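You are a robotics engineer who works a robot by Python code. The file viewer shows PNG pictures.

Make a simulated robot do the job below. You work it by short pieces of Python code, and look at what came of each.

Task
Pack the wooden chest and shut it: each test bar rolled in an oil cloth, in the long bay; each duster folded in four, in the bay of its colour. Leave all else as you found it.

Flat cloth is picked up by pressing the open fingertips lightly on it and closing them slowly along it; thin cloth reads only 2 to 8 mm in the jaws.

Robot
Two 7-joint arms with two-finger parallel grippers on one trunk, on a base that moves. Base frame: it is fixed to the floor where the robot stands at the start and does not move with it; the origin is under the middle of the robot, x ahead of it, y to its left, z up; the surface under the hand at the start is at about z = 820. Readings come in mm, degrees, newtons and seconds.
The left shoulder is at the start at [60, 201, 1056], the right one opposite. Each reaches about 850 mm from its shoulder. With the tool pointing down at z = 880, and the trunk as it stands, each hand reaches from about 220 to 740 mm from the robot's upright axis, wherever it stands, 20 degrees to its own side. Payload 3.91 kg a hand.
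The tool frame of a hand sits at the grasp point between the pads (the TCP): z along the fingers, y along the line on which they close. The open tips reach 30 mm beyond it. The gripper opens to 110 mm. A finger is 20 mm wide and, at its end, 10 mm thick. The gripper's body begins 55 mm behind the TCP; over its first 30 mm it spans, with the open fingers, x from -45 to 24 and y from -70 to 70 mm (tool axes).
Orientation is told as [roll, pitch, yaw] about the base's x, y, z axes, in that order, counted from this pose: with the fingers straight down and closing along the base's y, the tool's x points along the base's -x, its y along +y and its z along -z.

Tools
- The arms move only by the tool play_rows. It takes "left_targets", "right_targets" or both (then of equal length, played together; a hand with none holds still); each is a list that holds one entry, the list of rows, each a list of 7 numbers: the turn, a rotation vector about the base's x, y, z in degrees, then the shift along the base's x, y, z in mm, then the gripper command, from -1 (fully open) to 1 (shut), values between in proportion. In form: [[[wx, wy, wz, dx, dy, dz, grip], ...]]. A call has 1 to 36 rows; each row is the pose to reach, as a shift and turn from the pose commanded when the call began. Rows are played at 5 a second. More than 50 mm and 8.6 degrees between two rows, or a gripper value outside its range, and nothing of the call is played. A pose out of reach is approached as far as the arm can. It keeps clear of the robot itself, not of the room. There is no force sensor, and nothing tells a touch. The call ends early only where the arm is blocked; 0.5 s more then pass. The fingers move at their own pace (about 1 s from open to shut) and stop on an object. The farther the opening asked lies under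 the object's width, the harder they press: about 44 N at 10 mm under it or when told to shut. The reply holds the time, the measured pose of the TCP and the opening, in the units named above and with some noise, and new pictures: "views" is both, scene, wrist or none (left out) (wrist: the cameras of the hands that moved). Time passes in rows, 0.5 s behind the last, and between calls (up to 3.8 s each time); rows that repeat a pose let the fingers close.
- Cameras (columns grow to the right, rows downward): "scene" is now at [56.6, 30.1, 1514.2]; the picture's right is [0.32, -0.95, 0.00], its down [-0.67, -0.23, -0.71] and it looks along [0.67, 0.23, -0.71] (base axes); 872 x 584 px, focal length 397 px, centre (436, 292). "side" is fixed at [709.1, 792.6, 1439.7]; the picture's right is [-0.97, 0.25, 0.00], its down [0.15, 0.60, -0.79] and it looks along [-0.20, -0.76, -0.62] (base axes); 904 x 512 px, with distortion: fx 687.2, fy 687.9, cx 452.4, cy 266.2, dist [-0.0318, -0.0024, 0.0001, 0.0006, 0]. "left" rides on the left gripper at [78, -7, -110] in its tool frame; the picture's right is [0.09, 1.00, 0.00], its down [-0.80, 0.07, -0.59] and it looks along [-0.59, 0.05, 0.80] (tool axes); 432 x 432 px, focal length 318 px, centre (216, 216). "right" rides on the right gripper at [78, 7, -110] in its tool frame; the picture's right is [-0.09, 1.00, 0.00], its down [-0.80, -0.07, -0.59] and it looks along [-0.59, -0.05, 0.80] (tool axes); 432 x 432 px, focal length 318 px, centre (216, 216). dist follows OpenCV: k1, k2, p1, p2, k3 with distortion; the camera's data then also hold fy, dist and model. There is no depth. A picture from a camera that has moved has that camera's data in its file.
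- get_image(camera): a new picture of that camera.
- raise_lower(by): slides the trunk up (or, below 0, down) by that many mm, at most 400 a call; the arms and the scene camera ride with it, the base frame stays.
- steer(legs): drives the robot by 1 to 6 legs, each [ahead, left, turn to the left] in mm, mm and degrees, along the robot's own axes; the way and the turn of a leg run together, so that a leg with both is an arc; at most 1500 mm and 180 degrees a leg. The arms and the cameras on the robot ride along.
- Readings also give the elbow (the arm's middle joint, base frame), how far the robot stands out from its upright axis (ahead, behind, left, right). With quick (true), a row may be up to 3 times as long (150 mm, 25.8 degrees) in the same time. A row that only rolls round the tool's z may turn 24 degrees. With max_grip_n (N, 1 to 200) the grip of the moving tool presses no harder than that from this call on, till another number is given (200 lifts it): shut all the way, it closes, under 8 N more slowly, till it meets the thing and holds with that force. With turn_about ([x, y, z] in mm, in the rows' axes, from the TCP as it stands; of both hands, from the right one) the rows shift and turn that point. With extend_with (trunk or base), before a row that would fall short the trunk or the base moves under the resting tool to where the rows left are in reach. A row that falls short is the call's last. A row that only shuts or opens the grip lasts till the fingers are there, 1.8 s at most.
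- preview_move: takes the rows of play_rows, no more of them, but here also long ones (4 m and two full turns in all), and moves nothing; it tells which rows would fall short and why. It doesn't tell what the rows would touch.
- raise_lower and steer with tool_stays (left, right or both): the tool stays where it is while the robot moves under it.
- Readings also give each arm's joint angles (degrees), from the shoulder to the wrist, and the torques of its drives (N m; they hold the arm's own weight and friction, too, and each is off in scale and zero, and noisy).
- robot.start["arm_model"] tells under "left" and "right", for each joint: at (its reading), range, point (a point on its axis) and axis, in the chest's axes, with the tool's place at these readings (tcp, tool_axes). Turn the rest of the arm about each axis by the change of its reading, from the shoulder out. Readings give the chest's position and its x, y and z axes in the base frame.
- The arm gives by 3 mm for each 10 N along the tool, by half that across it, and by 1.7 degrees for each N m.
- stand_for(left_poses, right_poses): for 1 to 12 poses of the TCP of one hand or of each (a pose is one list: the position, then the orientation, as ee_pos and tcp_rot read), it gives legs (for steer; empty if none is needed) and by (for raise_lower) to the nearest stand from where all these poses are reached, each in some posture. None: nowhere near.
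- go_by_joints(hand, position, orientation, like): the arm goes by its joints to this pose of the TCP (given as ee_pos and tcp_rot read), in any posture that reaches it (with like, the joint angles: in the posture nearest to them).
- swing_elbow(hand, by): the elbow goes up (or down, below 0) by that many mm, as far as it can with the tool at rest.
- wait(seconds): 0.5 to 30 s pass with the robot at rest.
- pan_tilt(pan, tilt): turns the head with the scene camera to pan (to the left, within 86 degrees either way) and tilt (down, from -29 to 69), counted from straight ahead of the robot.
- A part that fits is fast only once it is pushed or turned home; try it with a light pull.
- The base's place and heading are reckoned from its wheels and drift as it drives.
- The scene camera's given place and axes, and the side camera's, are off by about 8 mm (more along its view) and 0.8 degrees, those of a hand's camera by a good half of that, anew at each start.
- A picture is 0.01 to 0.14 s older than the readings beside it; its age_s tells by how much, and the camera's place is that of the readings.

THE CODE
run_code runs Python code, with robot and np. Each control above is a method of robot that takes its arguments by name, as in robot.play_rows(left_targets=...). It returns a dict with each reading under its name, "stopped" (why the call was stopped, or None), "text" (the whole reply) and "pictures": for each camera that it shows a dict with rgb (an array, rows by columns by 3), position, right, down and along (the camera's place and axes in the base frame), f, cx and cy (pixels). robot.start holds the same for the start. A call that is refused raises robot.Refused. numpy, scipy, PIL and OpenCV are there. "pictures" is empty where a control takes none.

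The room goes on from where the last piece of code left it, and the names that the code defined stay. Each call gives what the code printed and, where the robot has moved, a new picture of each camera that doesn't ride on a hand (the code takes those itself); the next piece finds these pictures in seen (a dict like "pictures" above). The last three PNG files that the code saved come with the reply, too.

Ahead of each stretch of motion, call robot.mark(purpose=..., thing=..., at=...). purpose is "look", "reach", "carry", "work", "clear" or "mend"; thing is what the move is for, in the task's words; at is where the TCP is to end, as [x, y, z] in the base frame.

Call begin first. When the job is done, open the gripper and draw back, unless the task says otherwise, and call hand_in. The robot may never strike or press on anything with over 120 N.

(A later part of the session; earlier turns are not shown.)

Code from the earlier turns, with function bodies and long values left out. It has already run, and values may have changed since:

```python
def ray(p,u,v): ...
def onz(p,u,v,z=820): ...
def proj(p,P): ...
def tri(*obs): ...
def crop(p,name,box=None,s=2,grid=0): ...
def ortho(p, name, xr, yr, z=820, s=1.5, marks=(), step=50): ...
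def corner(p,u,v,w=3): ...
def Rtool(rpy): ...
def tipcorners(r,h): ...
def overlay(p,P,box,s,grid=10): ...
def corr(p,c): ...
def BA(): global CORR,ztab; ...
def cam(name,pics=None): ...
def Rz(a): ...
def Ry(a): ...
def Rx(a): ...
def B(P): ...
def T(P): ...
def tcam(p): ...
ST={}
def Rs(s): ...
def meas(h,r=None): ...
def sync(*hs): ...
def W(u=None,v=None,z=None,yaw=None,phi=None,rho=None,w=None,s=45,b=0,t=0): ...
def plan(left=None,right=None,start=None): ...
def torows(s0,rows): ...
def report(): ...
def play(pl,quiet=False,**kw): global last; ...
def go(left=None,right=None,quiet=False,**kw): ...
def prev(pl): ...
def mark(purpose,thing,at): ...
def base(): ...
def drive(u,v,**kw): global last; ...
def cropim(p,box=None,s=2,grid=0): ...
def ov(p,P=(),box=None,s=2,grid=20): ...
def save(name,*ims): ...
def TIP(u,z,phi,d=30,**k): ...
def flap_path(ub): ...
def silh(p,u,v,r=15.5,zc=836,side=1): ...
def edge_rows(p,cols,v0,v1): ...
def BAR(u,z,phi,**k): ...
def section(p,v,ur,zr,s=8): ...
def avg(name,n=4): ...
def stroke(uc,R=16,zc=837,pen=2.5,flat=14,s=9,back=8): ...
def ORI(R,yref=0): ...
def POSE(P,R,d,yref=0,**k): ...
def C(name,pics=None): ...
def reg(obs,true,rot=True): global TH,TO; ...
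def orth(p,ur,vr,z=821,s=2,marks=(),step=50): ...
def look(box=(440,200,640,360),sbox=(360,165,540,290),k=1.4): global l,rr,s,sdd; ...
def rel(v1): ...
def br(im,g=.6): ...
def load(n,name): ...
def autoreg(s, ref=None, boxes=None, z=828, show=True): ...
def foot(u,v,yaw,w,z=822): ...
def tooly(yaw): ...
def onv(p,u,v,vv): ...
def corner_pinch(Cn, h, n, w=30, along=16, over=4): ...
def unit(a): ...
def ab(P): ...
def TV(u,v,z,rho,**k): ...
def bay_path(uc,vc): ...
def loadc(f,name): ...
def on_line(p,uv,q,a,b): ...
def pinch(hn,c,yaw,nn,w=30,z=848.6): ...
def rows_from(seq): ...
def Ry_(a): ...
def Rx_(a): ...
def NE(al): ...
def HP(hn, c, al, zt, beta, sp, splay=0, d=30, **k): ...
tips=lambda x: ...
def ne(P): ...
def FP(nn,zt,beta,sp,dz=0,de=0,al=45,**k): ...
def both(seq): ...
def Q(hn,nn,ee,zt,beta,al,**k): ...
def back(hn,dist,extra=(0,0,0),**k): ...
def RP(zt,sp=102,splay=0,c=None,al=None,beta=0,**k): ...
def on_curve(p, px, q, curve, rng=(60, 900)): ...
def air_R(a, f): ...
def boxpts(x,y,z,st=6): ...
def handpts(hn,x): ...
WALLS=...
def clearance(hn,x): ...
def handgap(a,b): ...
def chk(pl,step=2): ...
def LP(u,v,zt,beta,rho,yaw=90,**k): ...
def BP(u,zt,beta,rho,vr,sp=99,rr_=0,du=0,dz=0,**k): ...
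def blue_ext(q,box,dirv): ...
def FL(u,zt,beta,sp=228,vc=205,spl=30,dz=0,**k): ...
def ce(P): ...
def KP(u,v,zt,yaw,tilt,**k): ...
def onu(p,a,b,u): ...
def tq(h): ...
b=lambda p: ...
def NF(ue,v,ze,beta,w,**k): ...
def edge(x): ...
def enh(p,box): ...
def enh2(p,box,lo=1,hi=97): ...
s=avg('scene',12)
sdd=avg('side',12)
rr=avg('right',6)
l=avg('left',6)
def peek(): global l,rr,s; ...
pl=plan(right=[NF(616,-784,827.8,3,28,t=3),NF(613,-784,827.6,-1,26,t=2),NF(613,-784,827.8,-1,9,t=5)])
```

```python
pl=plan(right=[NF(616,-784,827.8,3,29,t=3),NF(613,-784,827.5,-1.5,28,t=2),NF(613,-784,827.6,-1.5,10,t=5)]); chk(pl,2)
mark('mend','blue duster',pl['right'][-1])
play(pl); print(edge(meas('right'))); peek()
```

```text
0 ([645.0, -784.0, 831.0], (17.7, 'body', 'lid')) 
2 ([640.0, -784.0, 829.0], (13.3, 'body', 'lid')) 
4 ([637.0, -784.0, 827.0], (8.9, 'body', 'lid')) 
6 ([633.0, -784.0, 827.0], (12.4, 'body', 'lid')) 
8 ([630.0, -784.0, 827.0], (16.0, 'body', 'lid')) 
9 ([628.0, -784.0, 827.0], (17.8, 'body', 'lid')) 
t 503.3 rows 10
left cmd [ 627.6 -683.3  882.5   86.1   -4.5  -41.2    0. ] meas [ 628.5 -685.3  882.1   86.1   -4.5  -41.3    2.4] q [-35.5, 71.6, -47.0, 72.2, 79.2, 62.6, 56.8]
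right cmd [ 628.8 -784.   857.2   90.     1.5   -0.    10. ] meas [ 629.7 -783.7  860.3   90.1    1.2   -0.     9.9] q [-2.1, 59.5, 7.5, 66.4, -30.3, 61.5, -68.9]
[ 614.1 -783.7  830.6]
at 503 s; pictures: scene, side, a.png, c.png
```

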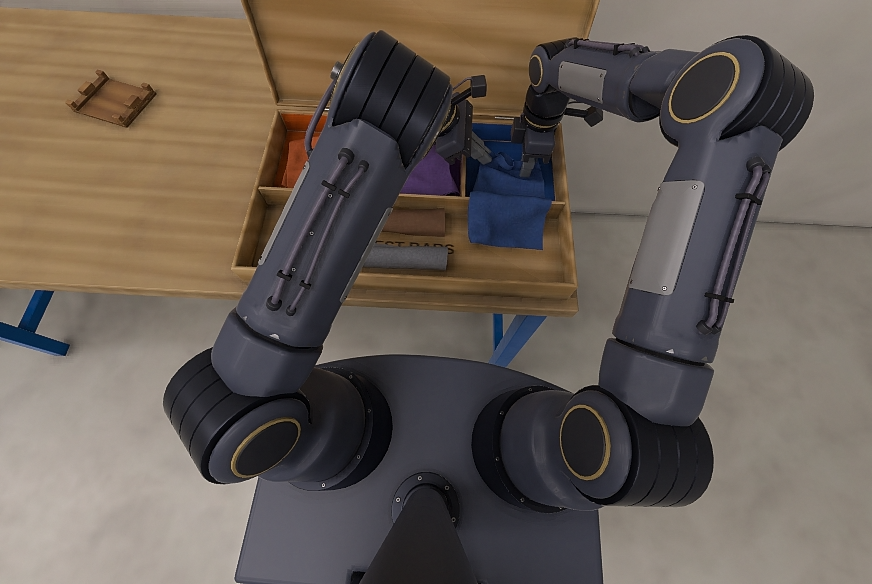

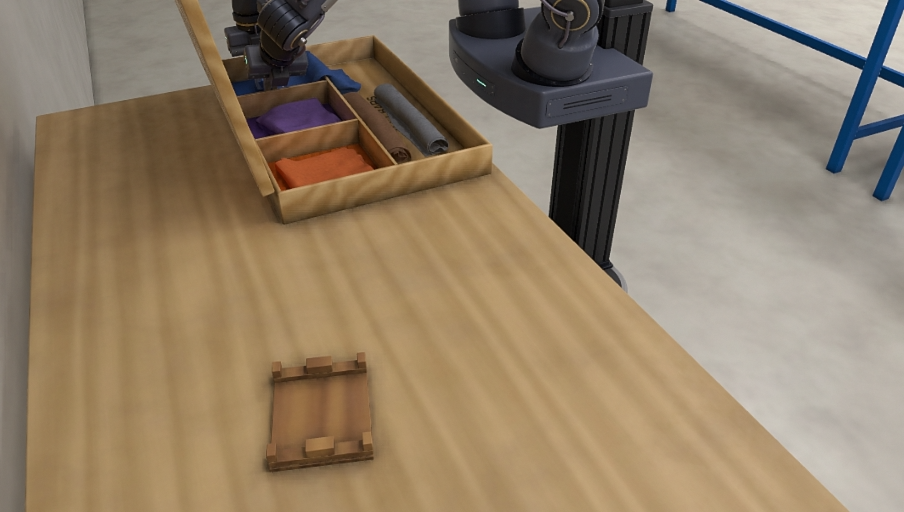

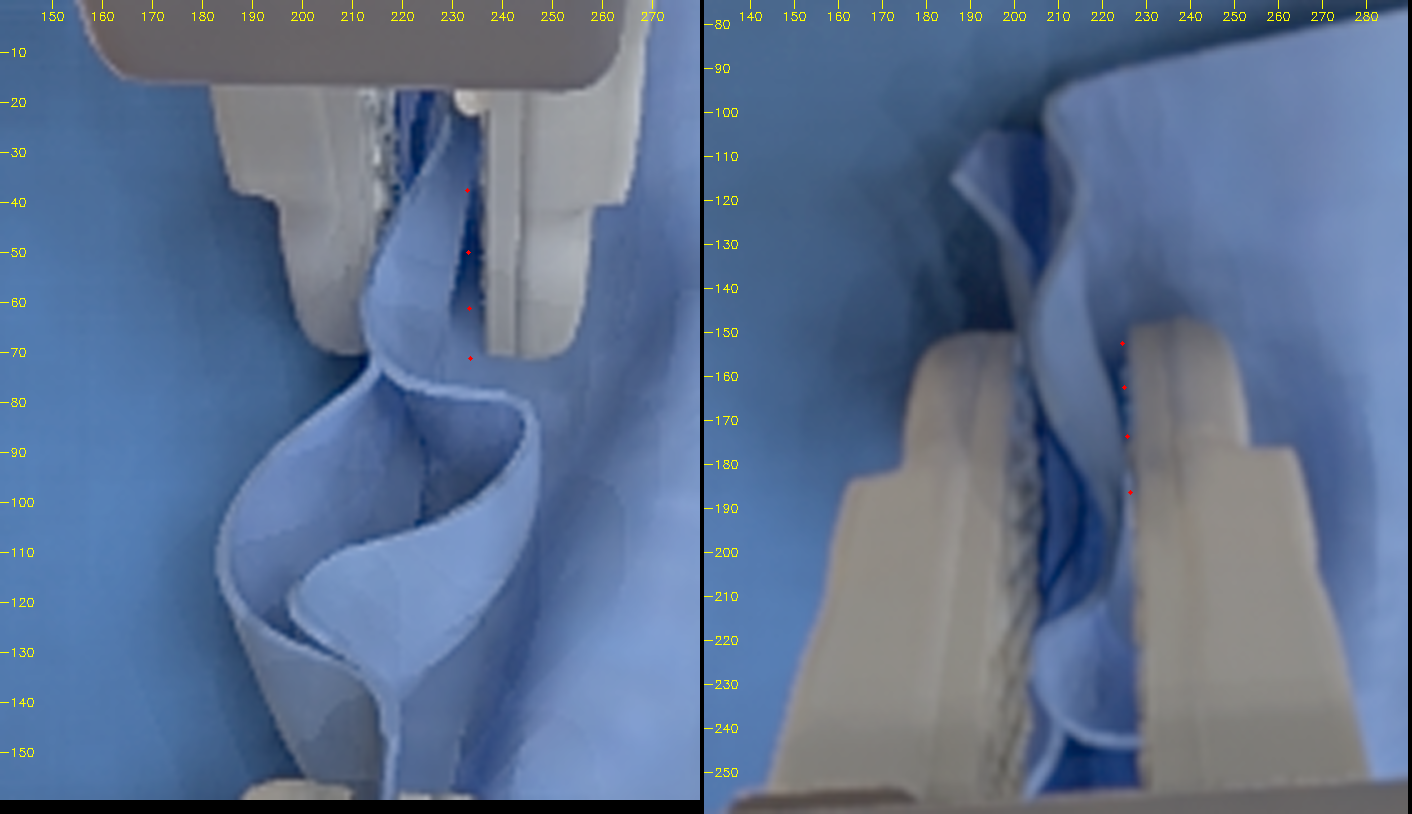

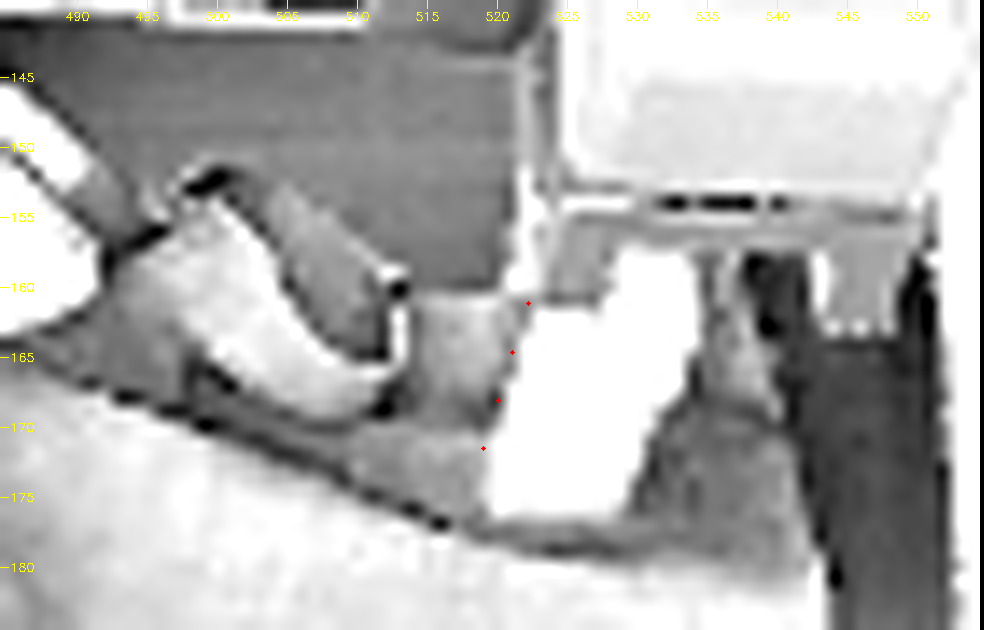

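```python
pl=plan(right=[NF(613,-784,828.3,0,0,t=3),W(t=1)])
mark('mend','blue duster',pl['right'][-1])
play(pl,quiet=True); print(meas('right'))
seq=[BP(620,862,3,-50,-784,sp=83,dz=22,s=14,b=.8),BP(598,925,4,-62,-782,sp=85,dz=14,s=28,b=.9),BP(578,1000,3,-68,-780,sp=86,dz=12,s=32,b=.9),BP(562,1100,0,-72,-779,sp=87,dz=10,s=34,b=.9),BP(556,1142,0,-74,-779,sp=87,dz=10,s=14)]
pl=both(seq)
mark('carry','blue duster',pl['right'][-1])
play(pl)
```

```text
[ 625.  -784.1  859.5   90.3   -0.1    0.1    2.8]
t 507.5 rows 14
left cmd [ 556.  -663.2 1160.3   90.     0.   -74.     0. ] meas [ 554.5 -664.3 1159.5   90.    -0.3  -74.1    2.4] q [-37.5, 39.2, -42.2, 83.9, 81.5, 82.2, 66.8]
right cmd [ 556. -779. 1172.   90.    0.   -0.    0.] meas [ 556.5 -779.4 1173.8   90.2   -0.2    0.1    2.8] q [-13.3, 32.5, 12.1, 58.1, -25.0, 97.5, -69.4]
at 507 s; pictures: scene, side
```

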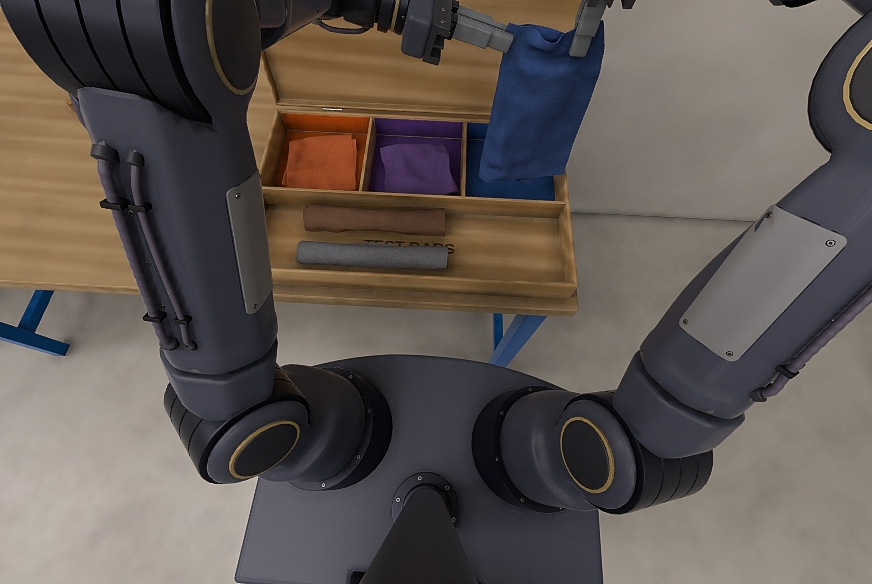

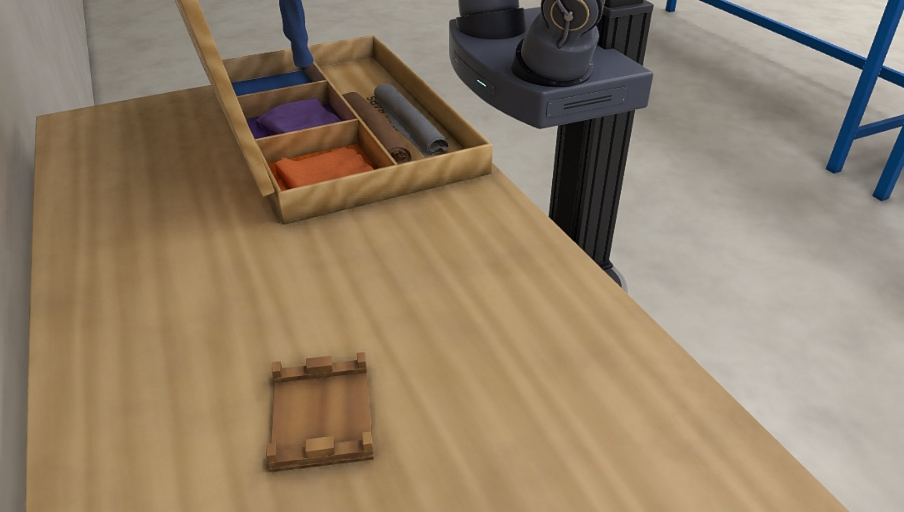

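```python
l=avg('left');rr=avg('right',6);s=avg('scene',6);sdd=avg('side',6)
save('a.png',ov(b(l),[],(140,20,300,180),4,20),ov(enh2(rr,(180,0,260,160)),[],(160,0,280,200),4.5,10))
save('c.png',ov(b(s),[],(460,0,640,220),4,10),ov(b(sdd),[],(260,0,340,90),8,10))
```

```text
at 509 s; pictures: a.png, c.png
```

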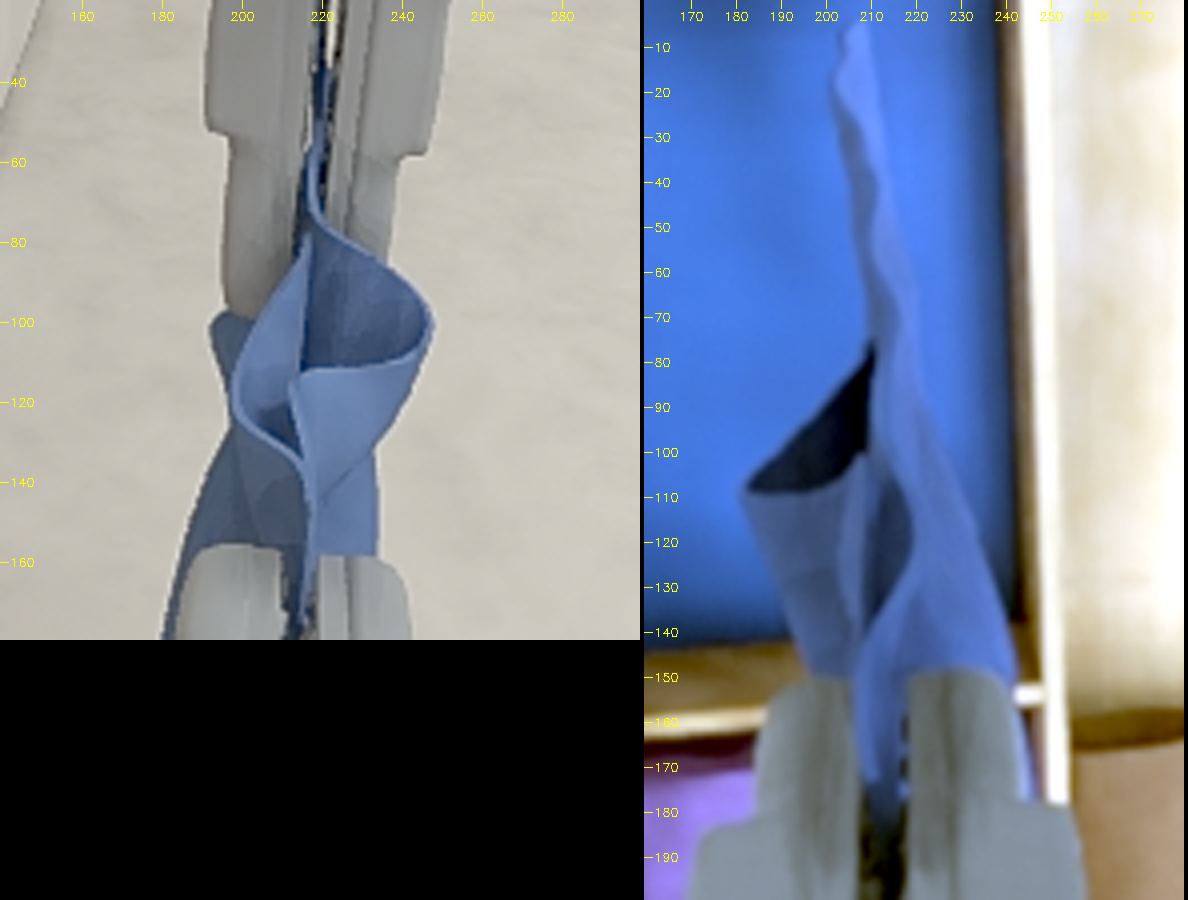

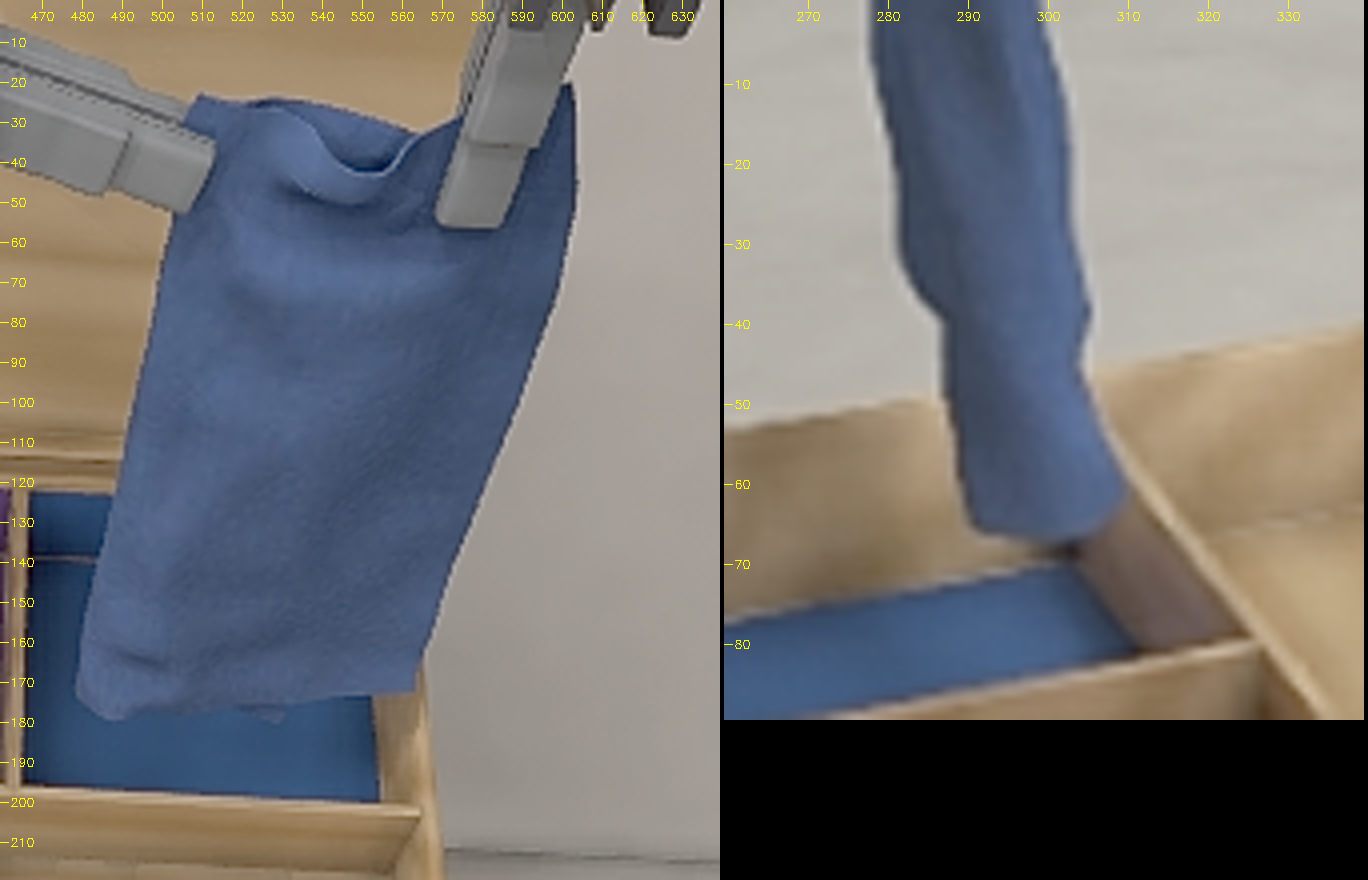

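```python
WALLS['bars']=((365,485),(-630,-355),(820,868))
seq=[BP(615,1140,6,-74,-786,sp=86,dz=16,s=32,b=.9),
     BP(670,1122,20,-74,-792,sp=85,dz=20,s=24,b=.8),
     BP(670,1084,24,-72,-793,sp=85,dz=20,s=16,b=.7),
     BP(636,1052,20,-70,-793,sp=85,dz=20,s=24,b=.9),
     BP(585,1008,14,-66,-792,sp=85,dz=20,s=28,b=.9),
     BP(535,962,8,-60,-791,sp=85,dz=20,s=28,b=.9),
     BP(492,920,2,-54,-790,sp=84,dz=21,s=26,b=.9),
     BP(464,880,-4,-48,-789,sp=84,dz=22,s=22,b=.9),
     BP(463,852,-7,-44,-788,sp=83,dz=23,s=18,b=.8),
     BP(468,834,-8,-41,-788,sp=83,dz=24,s=14)]
pl=both(seq); chk(pl,2); prev(pl)
```

```text
0 ([587.0, -696.0, 1154.0], (99.5, 'body', 'lid')) ([587.0, -783.0, 1141.0], (115.4, 'body', 'lid')) 73
2 ([641.0, -703.0, 1149.0], (49.3, 'body', 'lid')) ([641.0, -789.0, 1131.0], (77.6, 'body', 'lid')) 69
4 ([670.0, -707.0, 1131.0], (22.9, 'body', 'lid')) ([670.0, -792.0, 1111.0], (61.8, 'body', 'lid')) 68
6 ([665.0, -708.0, 1100.0], (25.8, 'body', 'lid')) ([665.0, -793.0, 1080.0], (66.1, 'body', 'lid')) 68
8 ([630.0, -708.0, 1067.0], (53.9, 'body', 'lid')) ([630.0, -793.0, 1047.0], (87.7, 'body', 'lid')) 67
10 ([588.0, -707.0, 1030.0], (88.4, 'body', 'lid')) ([588.0, -792.0, 1010.0], (114.1, 'body', 'lid')) 67
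12 ([546.0, -706.0, 992.0], (107.3, 'finger', 'div')) ([546.0, -791.0, 972.0], (95.8, 'finger', 'div')) 66
14 ([507.0, -706.0, 955.0], (71.9, 'finger', 'div')) ([507.0, -790.0, 935.0], (59.6, 'finger', 'div')) 65
16 ([477.0, -705.0, 920.0], (44.0, 'finger', 'div')) ([477.0, -789.0, 898.0], (33.5, 'finger', 'div')) 64
18 ([463.0, -705.0, 885.0], (35.9, 'finger', 'div')) ([463.0, -788.0, 863.0], (31.4, 'finger', 'div')) 52
20 ([468.0, -705.0, 858.0], (21.3, 'body', 'div')) ([468.0, -788.0, 834.0], (21.4, 'finger', 'div')) 39
every row is in reach
at 509 s; pictures: scene, side
```

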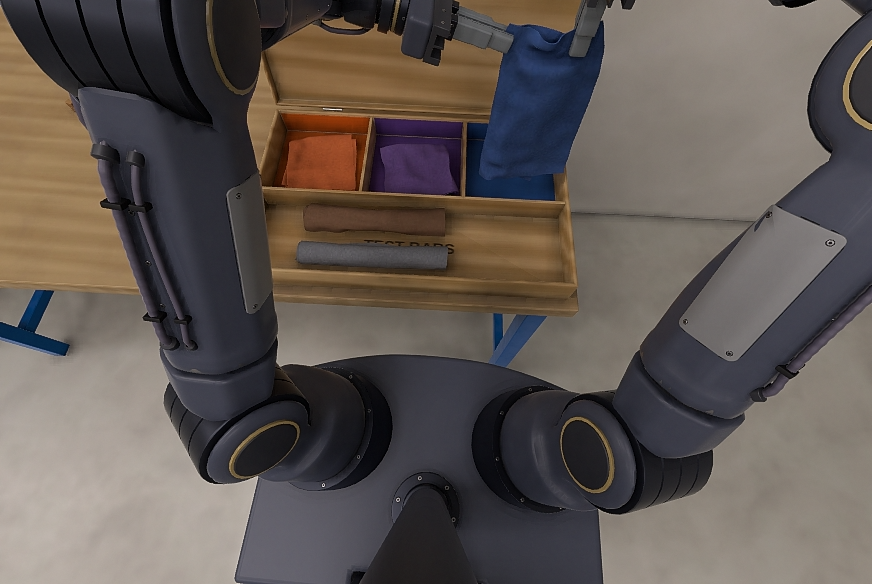

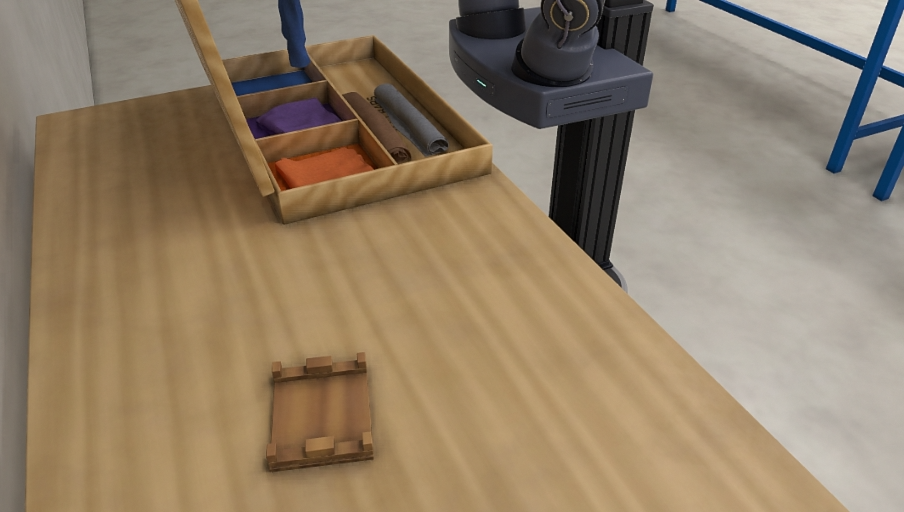

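```python
seq1=[BP(610,1142,6,-74,-786,sp=86,dz=16,s=28,b=.9),
     BP(655,1132,16,-74,-791,sp=85,dz=20,s=18,b=.8),
     BP(660,1102,20,-73,-792,sp=85,dz=20,s=14)]
pl=both(seq1)
mark('carry','blue duster',pl['right'][-1])
play(pl)
```

```text
t 510.9 rows 7
left cmd [ 657.  -678.3 1130.2   70.8   -5.7  -74.     0. ] meas [ 657.7 -679.7 1129.9   70.8   -6.   -74.3    2.4] q [-27.9, 53.5, -38.3, 63.5, 87.5, 78.9, 52.2]
right cmd [ 649.7 -792.  1130.2   90.   -20.    -0.     0. ] meas [ 650.2 -791.5 1129.3   90.2  -20.     0.2    2.8] q [-10.2, 35.8, 10.3, 61.6, -31.7, 70.8, -70.0]
at 511 s; pictures: scene, side
```

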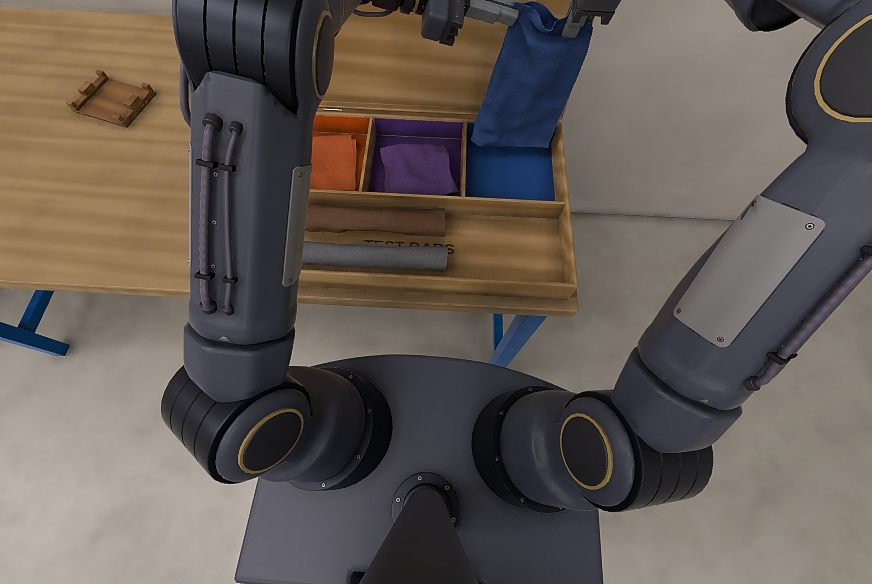

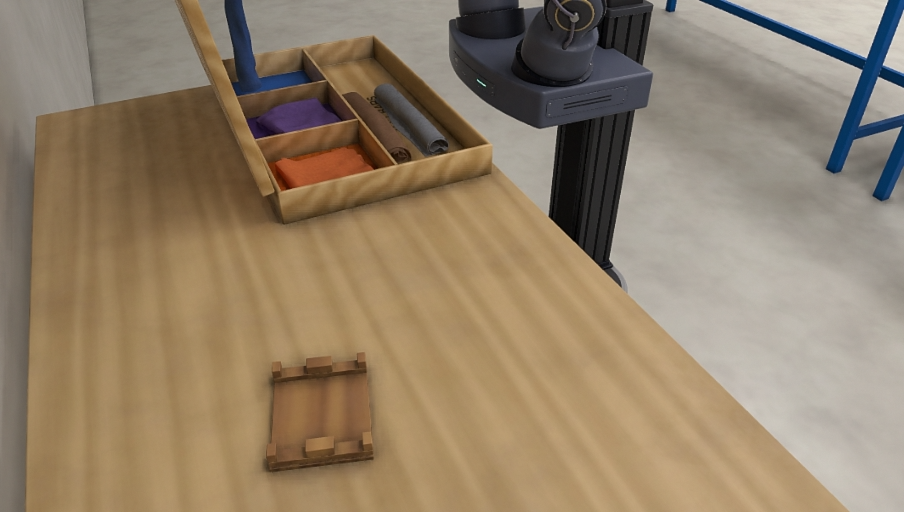

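```python
rr=avg('right',4);s=avg('scene',6);sdd=avg('side',6)
save('a.png',ov(b(rr),[],(60,0,330,260),3,20))
save('c.png',ov(b(s),[],(450,0,620,210),4,10),ov(b(sdd),[],(210,0,340,110),6,10))
```

```text
at 513 s; pictures: a.png, c.png
```

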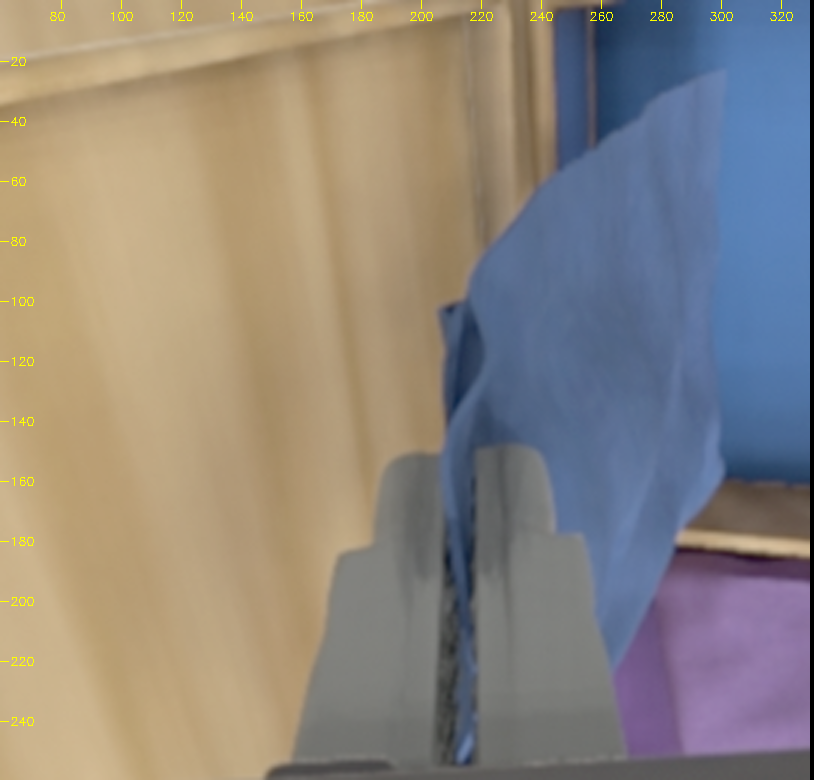

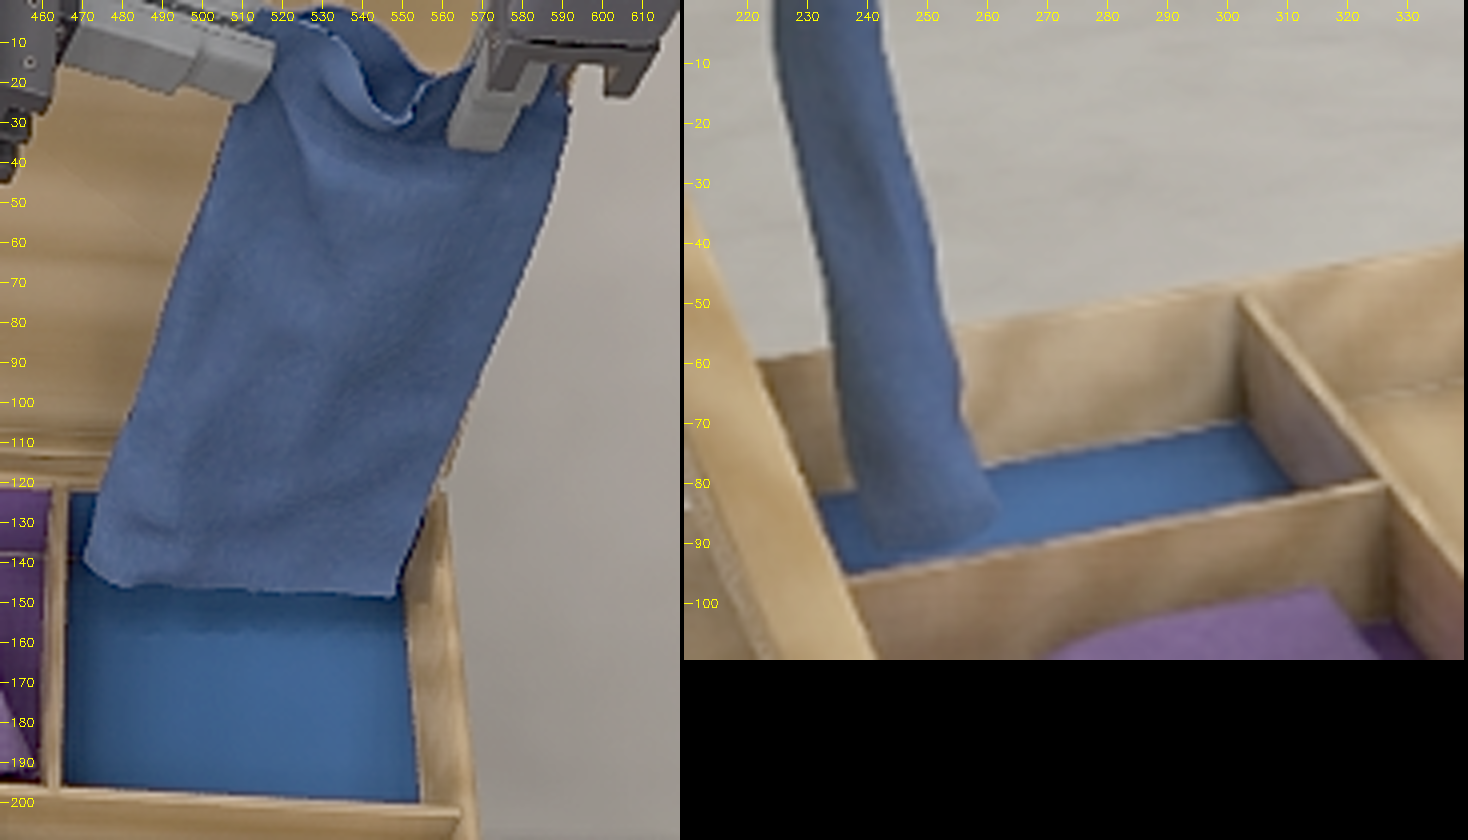

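```python
print(tri((s,548,149),(rr,301,23)), tri((s,481,146),(rr,301,155)))
seq=[BP(669,1080,24,-72,-791,sp=85,dz=20,s=13,b=.6),
     BP(652,1056,22,-71,-791,sp=85,dz=20,s=16,b=.9),
     BP(620,1030,18,-69,-791,sp=85,dz=20,s=20,b=.9),
     BP(580,998,14,-66,-791,sp=85,dz=20,s=24,b=.9),
     BP(535,958,8,-60,-790,sp=85,dz=20,s=26,b=.9),
     BP(494,918,2,-54,-789,sp=84,dz=21,s=24,b=.9),
     BP(468,882,-3,-48,-788,sp=84,dz=22,s=20)]
pl=both(seq); chk(pl,4)
mark('carry','blue duster',pl['right'][-1])
play(pl)
l=avg('left');rr=avg('right');s=avg('scene',6)
save('a.png',ov(b(l),[],(0,0,432,290),1.6,40),ov(b(rr),[],(0,0,432,290),1.6,40))
save('c.png',ov(b(s),[],(450,110,590,250),6,10))
```

```text
(array([ 657.4, -825.2,  863.6]), [0.7, 0.7]) (array([ 646.9, -689.8,  871.1]), [0.3, 0.3])
0 ([665.0, -706.0, 1111.0], (26.0, 'body', 'lid')) ([665.0, -791.0, 1090.0], (65.4, 'body', 'lid')) 68
4 ([634.0, -706.0, 1061.0], (49.1, 'body', 'lid')) ([634.0, -791.0, 1041.0], (83.7, 'body', 'lid')) 68
8 ([562.0, -706.0, 1002.0], (108.9, 'body', 'lid')) ([562.0, -791.0, 982.0], (108.4, 'finger', 'div')) 67
12 ([492.0, -705.0, 935.0], (53.0, 'finger', 'div')) ([492.0, -789.0, 914.0], (40.2, 'finger', 'div')) 65
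14 ([468.0, -704.0, 904.0], (39.7, 'finger', 'div')) ([468.0, -788.0, 882.0], (34.0, 'finger', 'div')) 59
t 516.3 rows 15
left cmd [ 469.1 -681.7  924.    92.2    2.   -48.     0. ] meas [ 468.3 -682.5  922.6   92.2    1.9  -48.     2.4] q [-45.7, 53.6, -43.5, 106.5, 81.5, 61.3, 46.9]
right cmd [ 469.6 -788.   912.    90.     3.    -0.     0. ] meas [ 468.8 -788.5  910.    90.2    2.7   -0.1    2.8] q [-4.5, 34.3, 7.0, 105.4, -30.2, 51.3, -59.3]
at 516 s; pictures: scene, side, a.png, c.png
```

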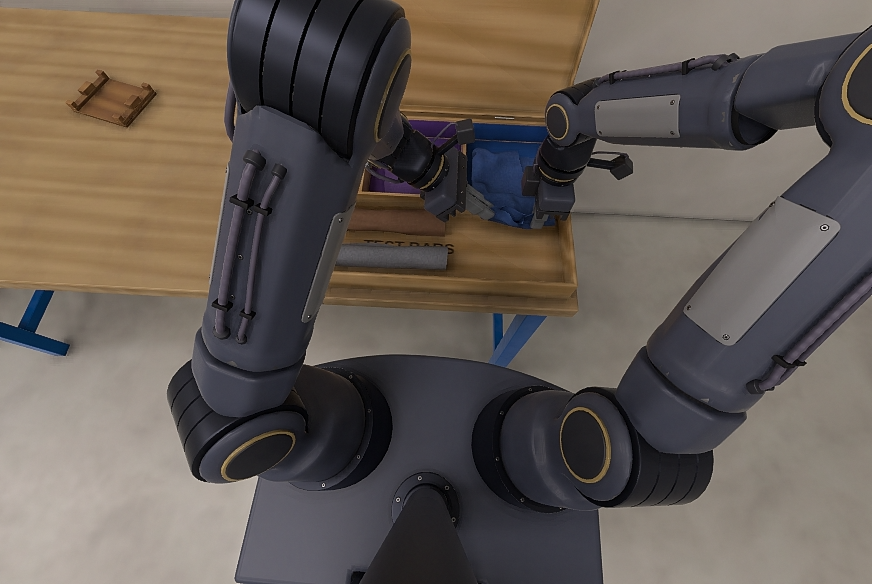

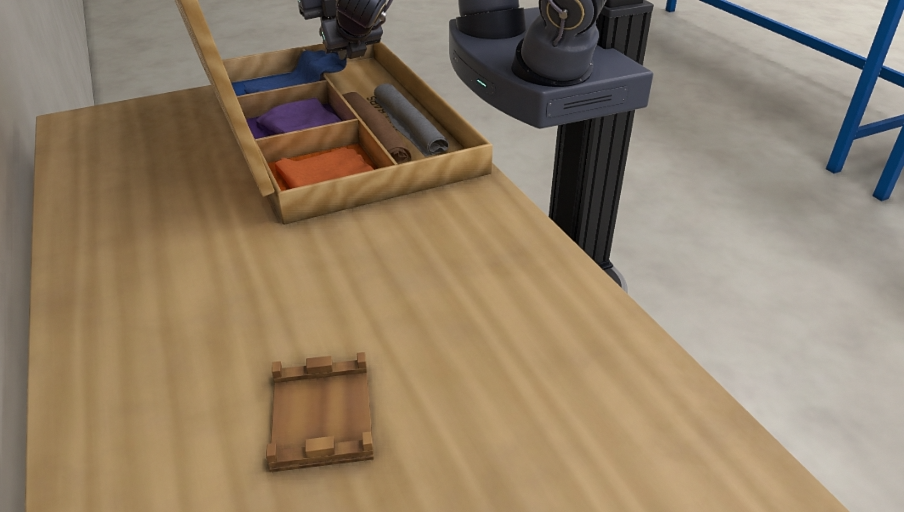

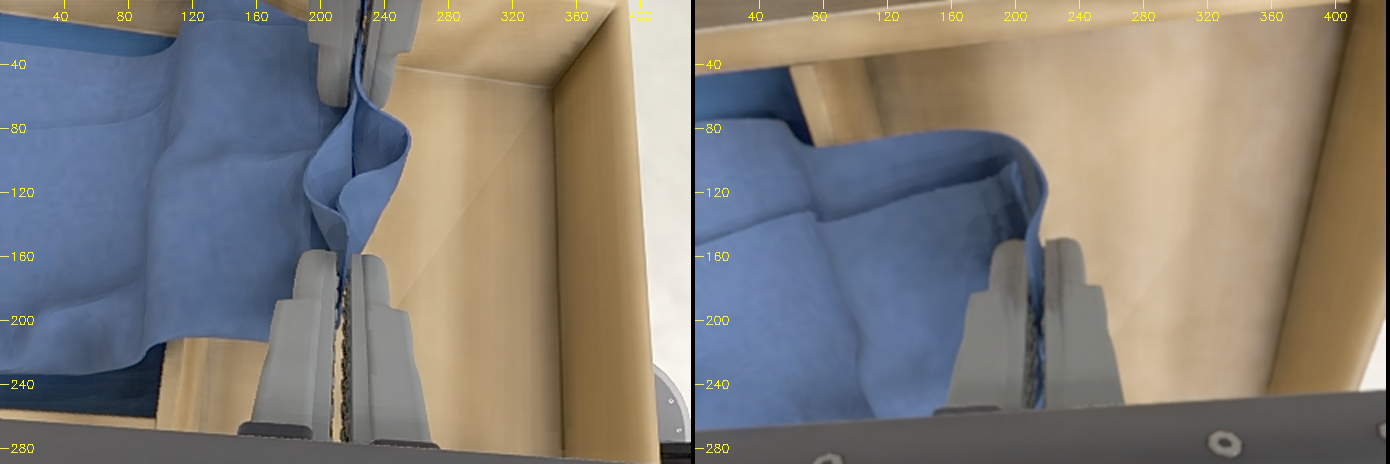

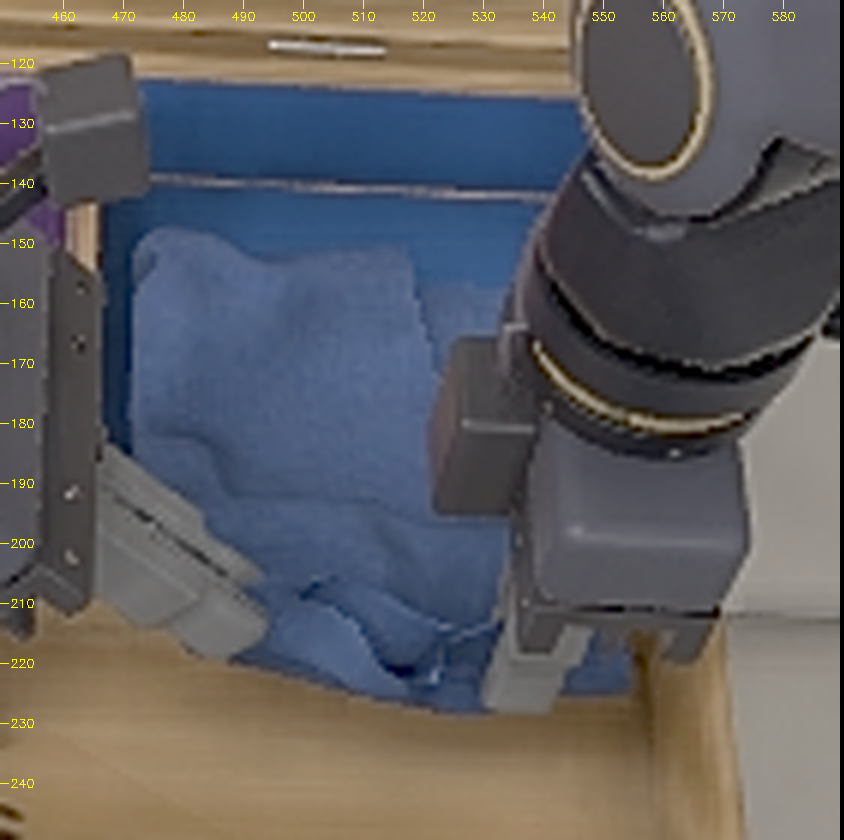

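```python
print([onz(s,*px,830).round().tolist() for px in [(517.5,151),(527,157),(473,153),(521,172)]])
def FF(ue,v,ze,beta,w,**k):
    # far finger's outer tip edge at (ue,ze)
    b_=np.radians(beta); r=max(w,2.5)/2+10
    return LP(ue-r*np.cos(b_),v,ze-r*np.sin(b_),beta,0,w=w,**k)
seq=[BP(468,854,-6,-44,-788,sp=83,dz=22,s=16,b=.8),
     BP(473,832,-8,-41,-788,sp=83,dz=24,s=12),
     (W(t=3),FF(484,-788,830,-10,36,t=3))]
pl=both(seq); chk(pl,2)
mark('mend','blue duster',pl['right'][-1])
play(pl)
l=avg('left');rr=avg('right');s=avg('scene',6)
save('a.png',ov(b(l),[],(100,0,340,200),3,20),ov(b(rr),[],(100,50,340,260),3,20))
save('c.png',ov(b(s),[],(450,110,590,260),6,10))
```

```text
[[678.0, -772.0, 830.0], [664.0, -792.0, 830.0], [666.0, -678.0, 830.0], [623.0, -778.0, 830.0]]
0 ([468.0, -705.0, 889.0], (34.6, 'finger', 'div')) ([468.0, -788.0, 867.0], (29.9, 'finger', 'div')) 53
2 ([471.0, -705.0, 866.0], (23.4, 'finger', 'div')) ([471.0, -788.0, 843.0], (20.6, 'finger', 'div')) 43
4 ([473.0, -705.0, 856.0], (16.2, 'body', 'div')) ([467.0, -788.0, 833.0], (16.6, 'finger', 'div')) 39
6 ([473.0, -705.0, 856.0], (16.2, 'body', 'div')) ([456.0, -788.0, 835.0], (14.7, 'finger', 'div')) 39
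t 518.3 rows 7
left cmd [ 476.2 -685.3  878.4   95.3    6.   -41.3    0. ] meas [ 477.2 -687.2  878.6   95.3    5.7  -41.1    2.4] q [-45.5, 61.5, -43.8, 100.4, 78.0, 61.0, 54.5]
right cmd [ 461.6 -788.   864.4   90.    10.    -0.    36. ] meas [ 460.9 -788.9  863.9   90.     9.9    0.    35.7] q [-2.4, 42.3, 6.3, 102.6, -29.3, 52.4, -60.7]
at 518 s; pictures: scene, side, a.png, c.png
```

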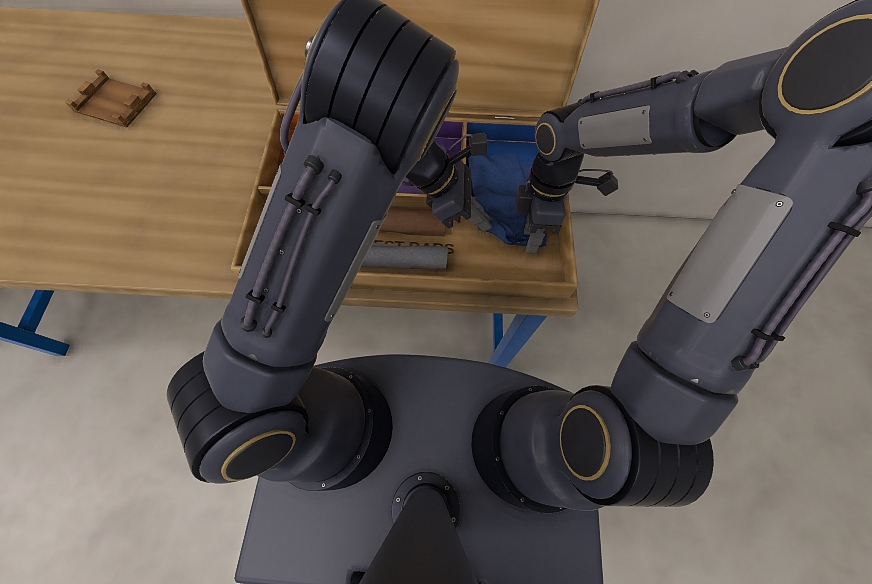

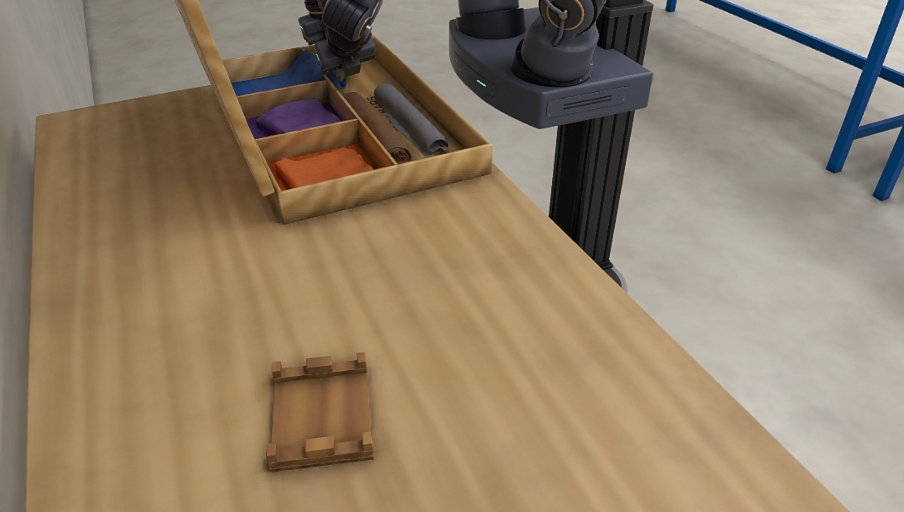

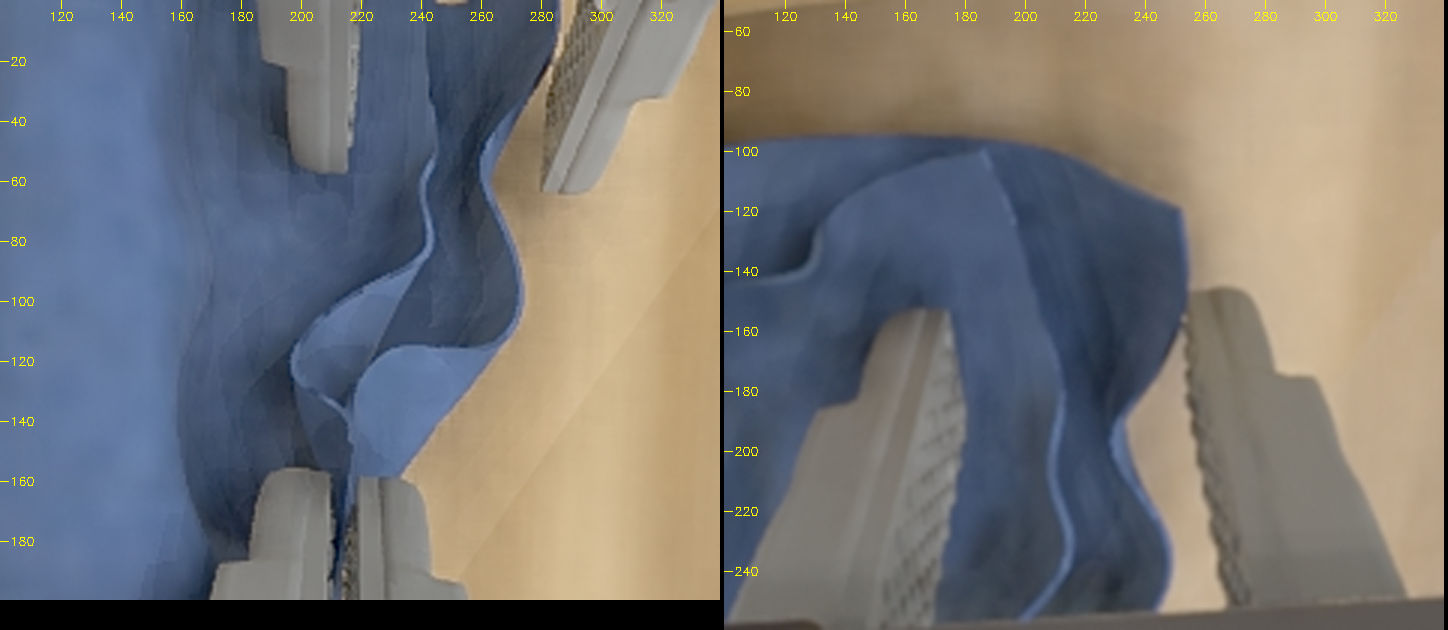

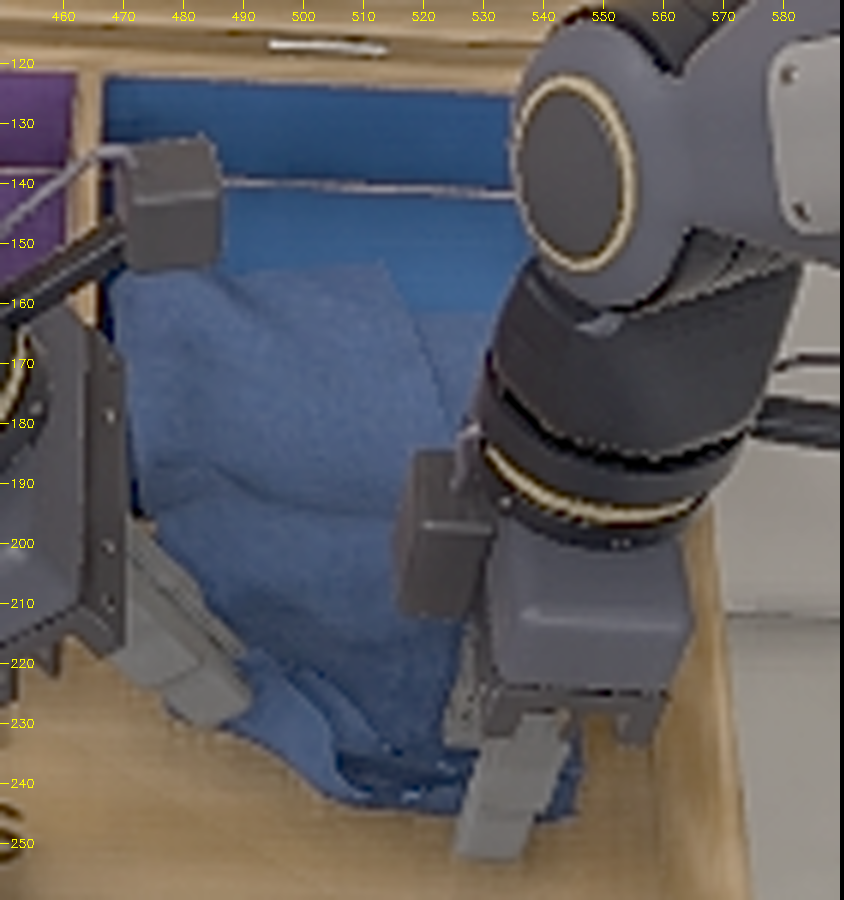

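```python
pl=plan(right=[LP(452,-790,880,-6,0,w=36,s=24,b=.7),LP(490,-795,925,2,0,w=24,s=30,b=.9),LP(600,-785,915,18,0,w=6,s=40,b=.9),LP(662,-772,872,24,0,w=3,s=24)])
chk({'left':np.repeat(ST['left'][None],len(pl['right']),0),**pl},2); prev(pl)
mark('reach','blue duster',pl['right'][-1])
play(pl)
l=avg('left');rr=avg('right',6);s=avg('scene',6)
save('a.png',ov(b(l),[],(100,0,340,200),3,20),ov(b(rr),[],(100,0,432,260),2.6,20))
save('c.png',orth(b(rr),(540,720),(-860,-650),830,4),ov(b(s),[],(450,110,590,260),5,10))
```

```text
0 ([473.0, -705.0, 856.0], (16.2, 'body', 'div')) ([454.0, -789.0, 857.0], (21.7, 'finger', 'div')) 40
2 ([473.0, -705.0, 856.0], (16.2, 'body', 'div')) ([471.0, -792.0, 902.0], (31.1, 'finger', 'div')) 44
4 ([473.0, -705.0, 856.0], (16.2, 'body', 'div')) ([530.0, -791.0, 921.0], (43.1, 'finger', 'div')) 45
6 ([473.0, -705.0, 856.0], (16.2, 'body', 'div')) ([602.0, -784.0, 909.0], (59.3, 'finger', 'right')) 42
8 ([473.0, -705.0, 856.0], (16.2, 'body', 'div')) ([643.0, -776.0, 885.0], (48.9, 'finger', 'back')) 51
9 ([473.0, -705.0, 856.0], (16.2, 'body', 'div')) ([662.0, -772.0, 872.0], (28.5, 'finger', 'back')) 53
every row is in reach
t 521.2 rows 10
left cmd [ 476.2 -685.3  878.4   95.3    6.   -41.3    0. ] meas [ 477.1 -687.1  878.6   95.3    5.6  -41.2    2.4] q [-45.5, 61.5, -43.8, 100.5, 78.0, 61.0, 54.5]
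right cmd [ 649.8 -772.   899.4   90.   -24.    -0.     3. ] meas [ 650.6 -772.3  897.7   90.   -24.3    0.1    8.6] q [-8.8, 48.6, 0.2, 85.2, -44.4, 31.3, -51.4]
at 521 s; pictures: scene, side, a.png, c.png
```

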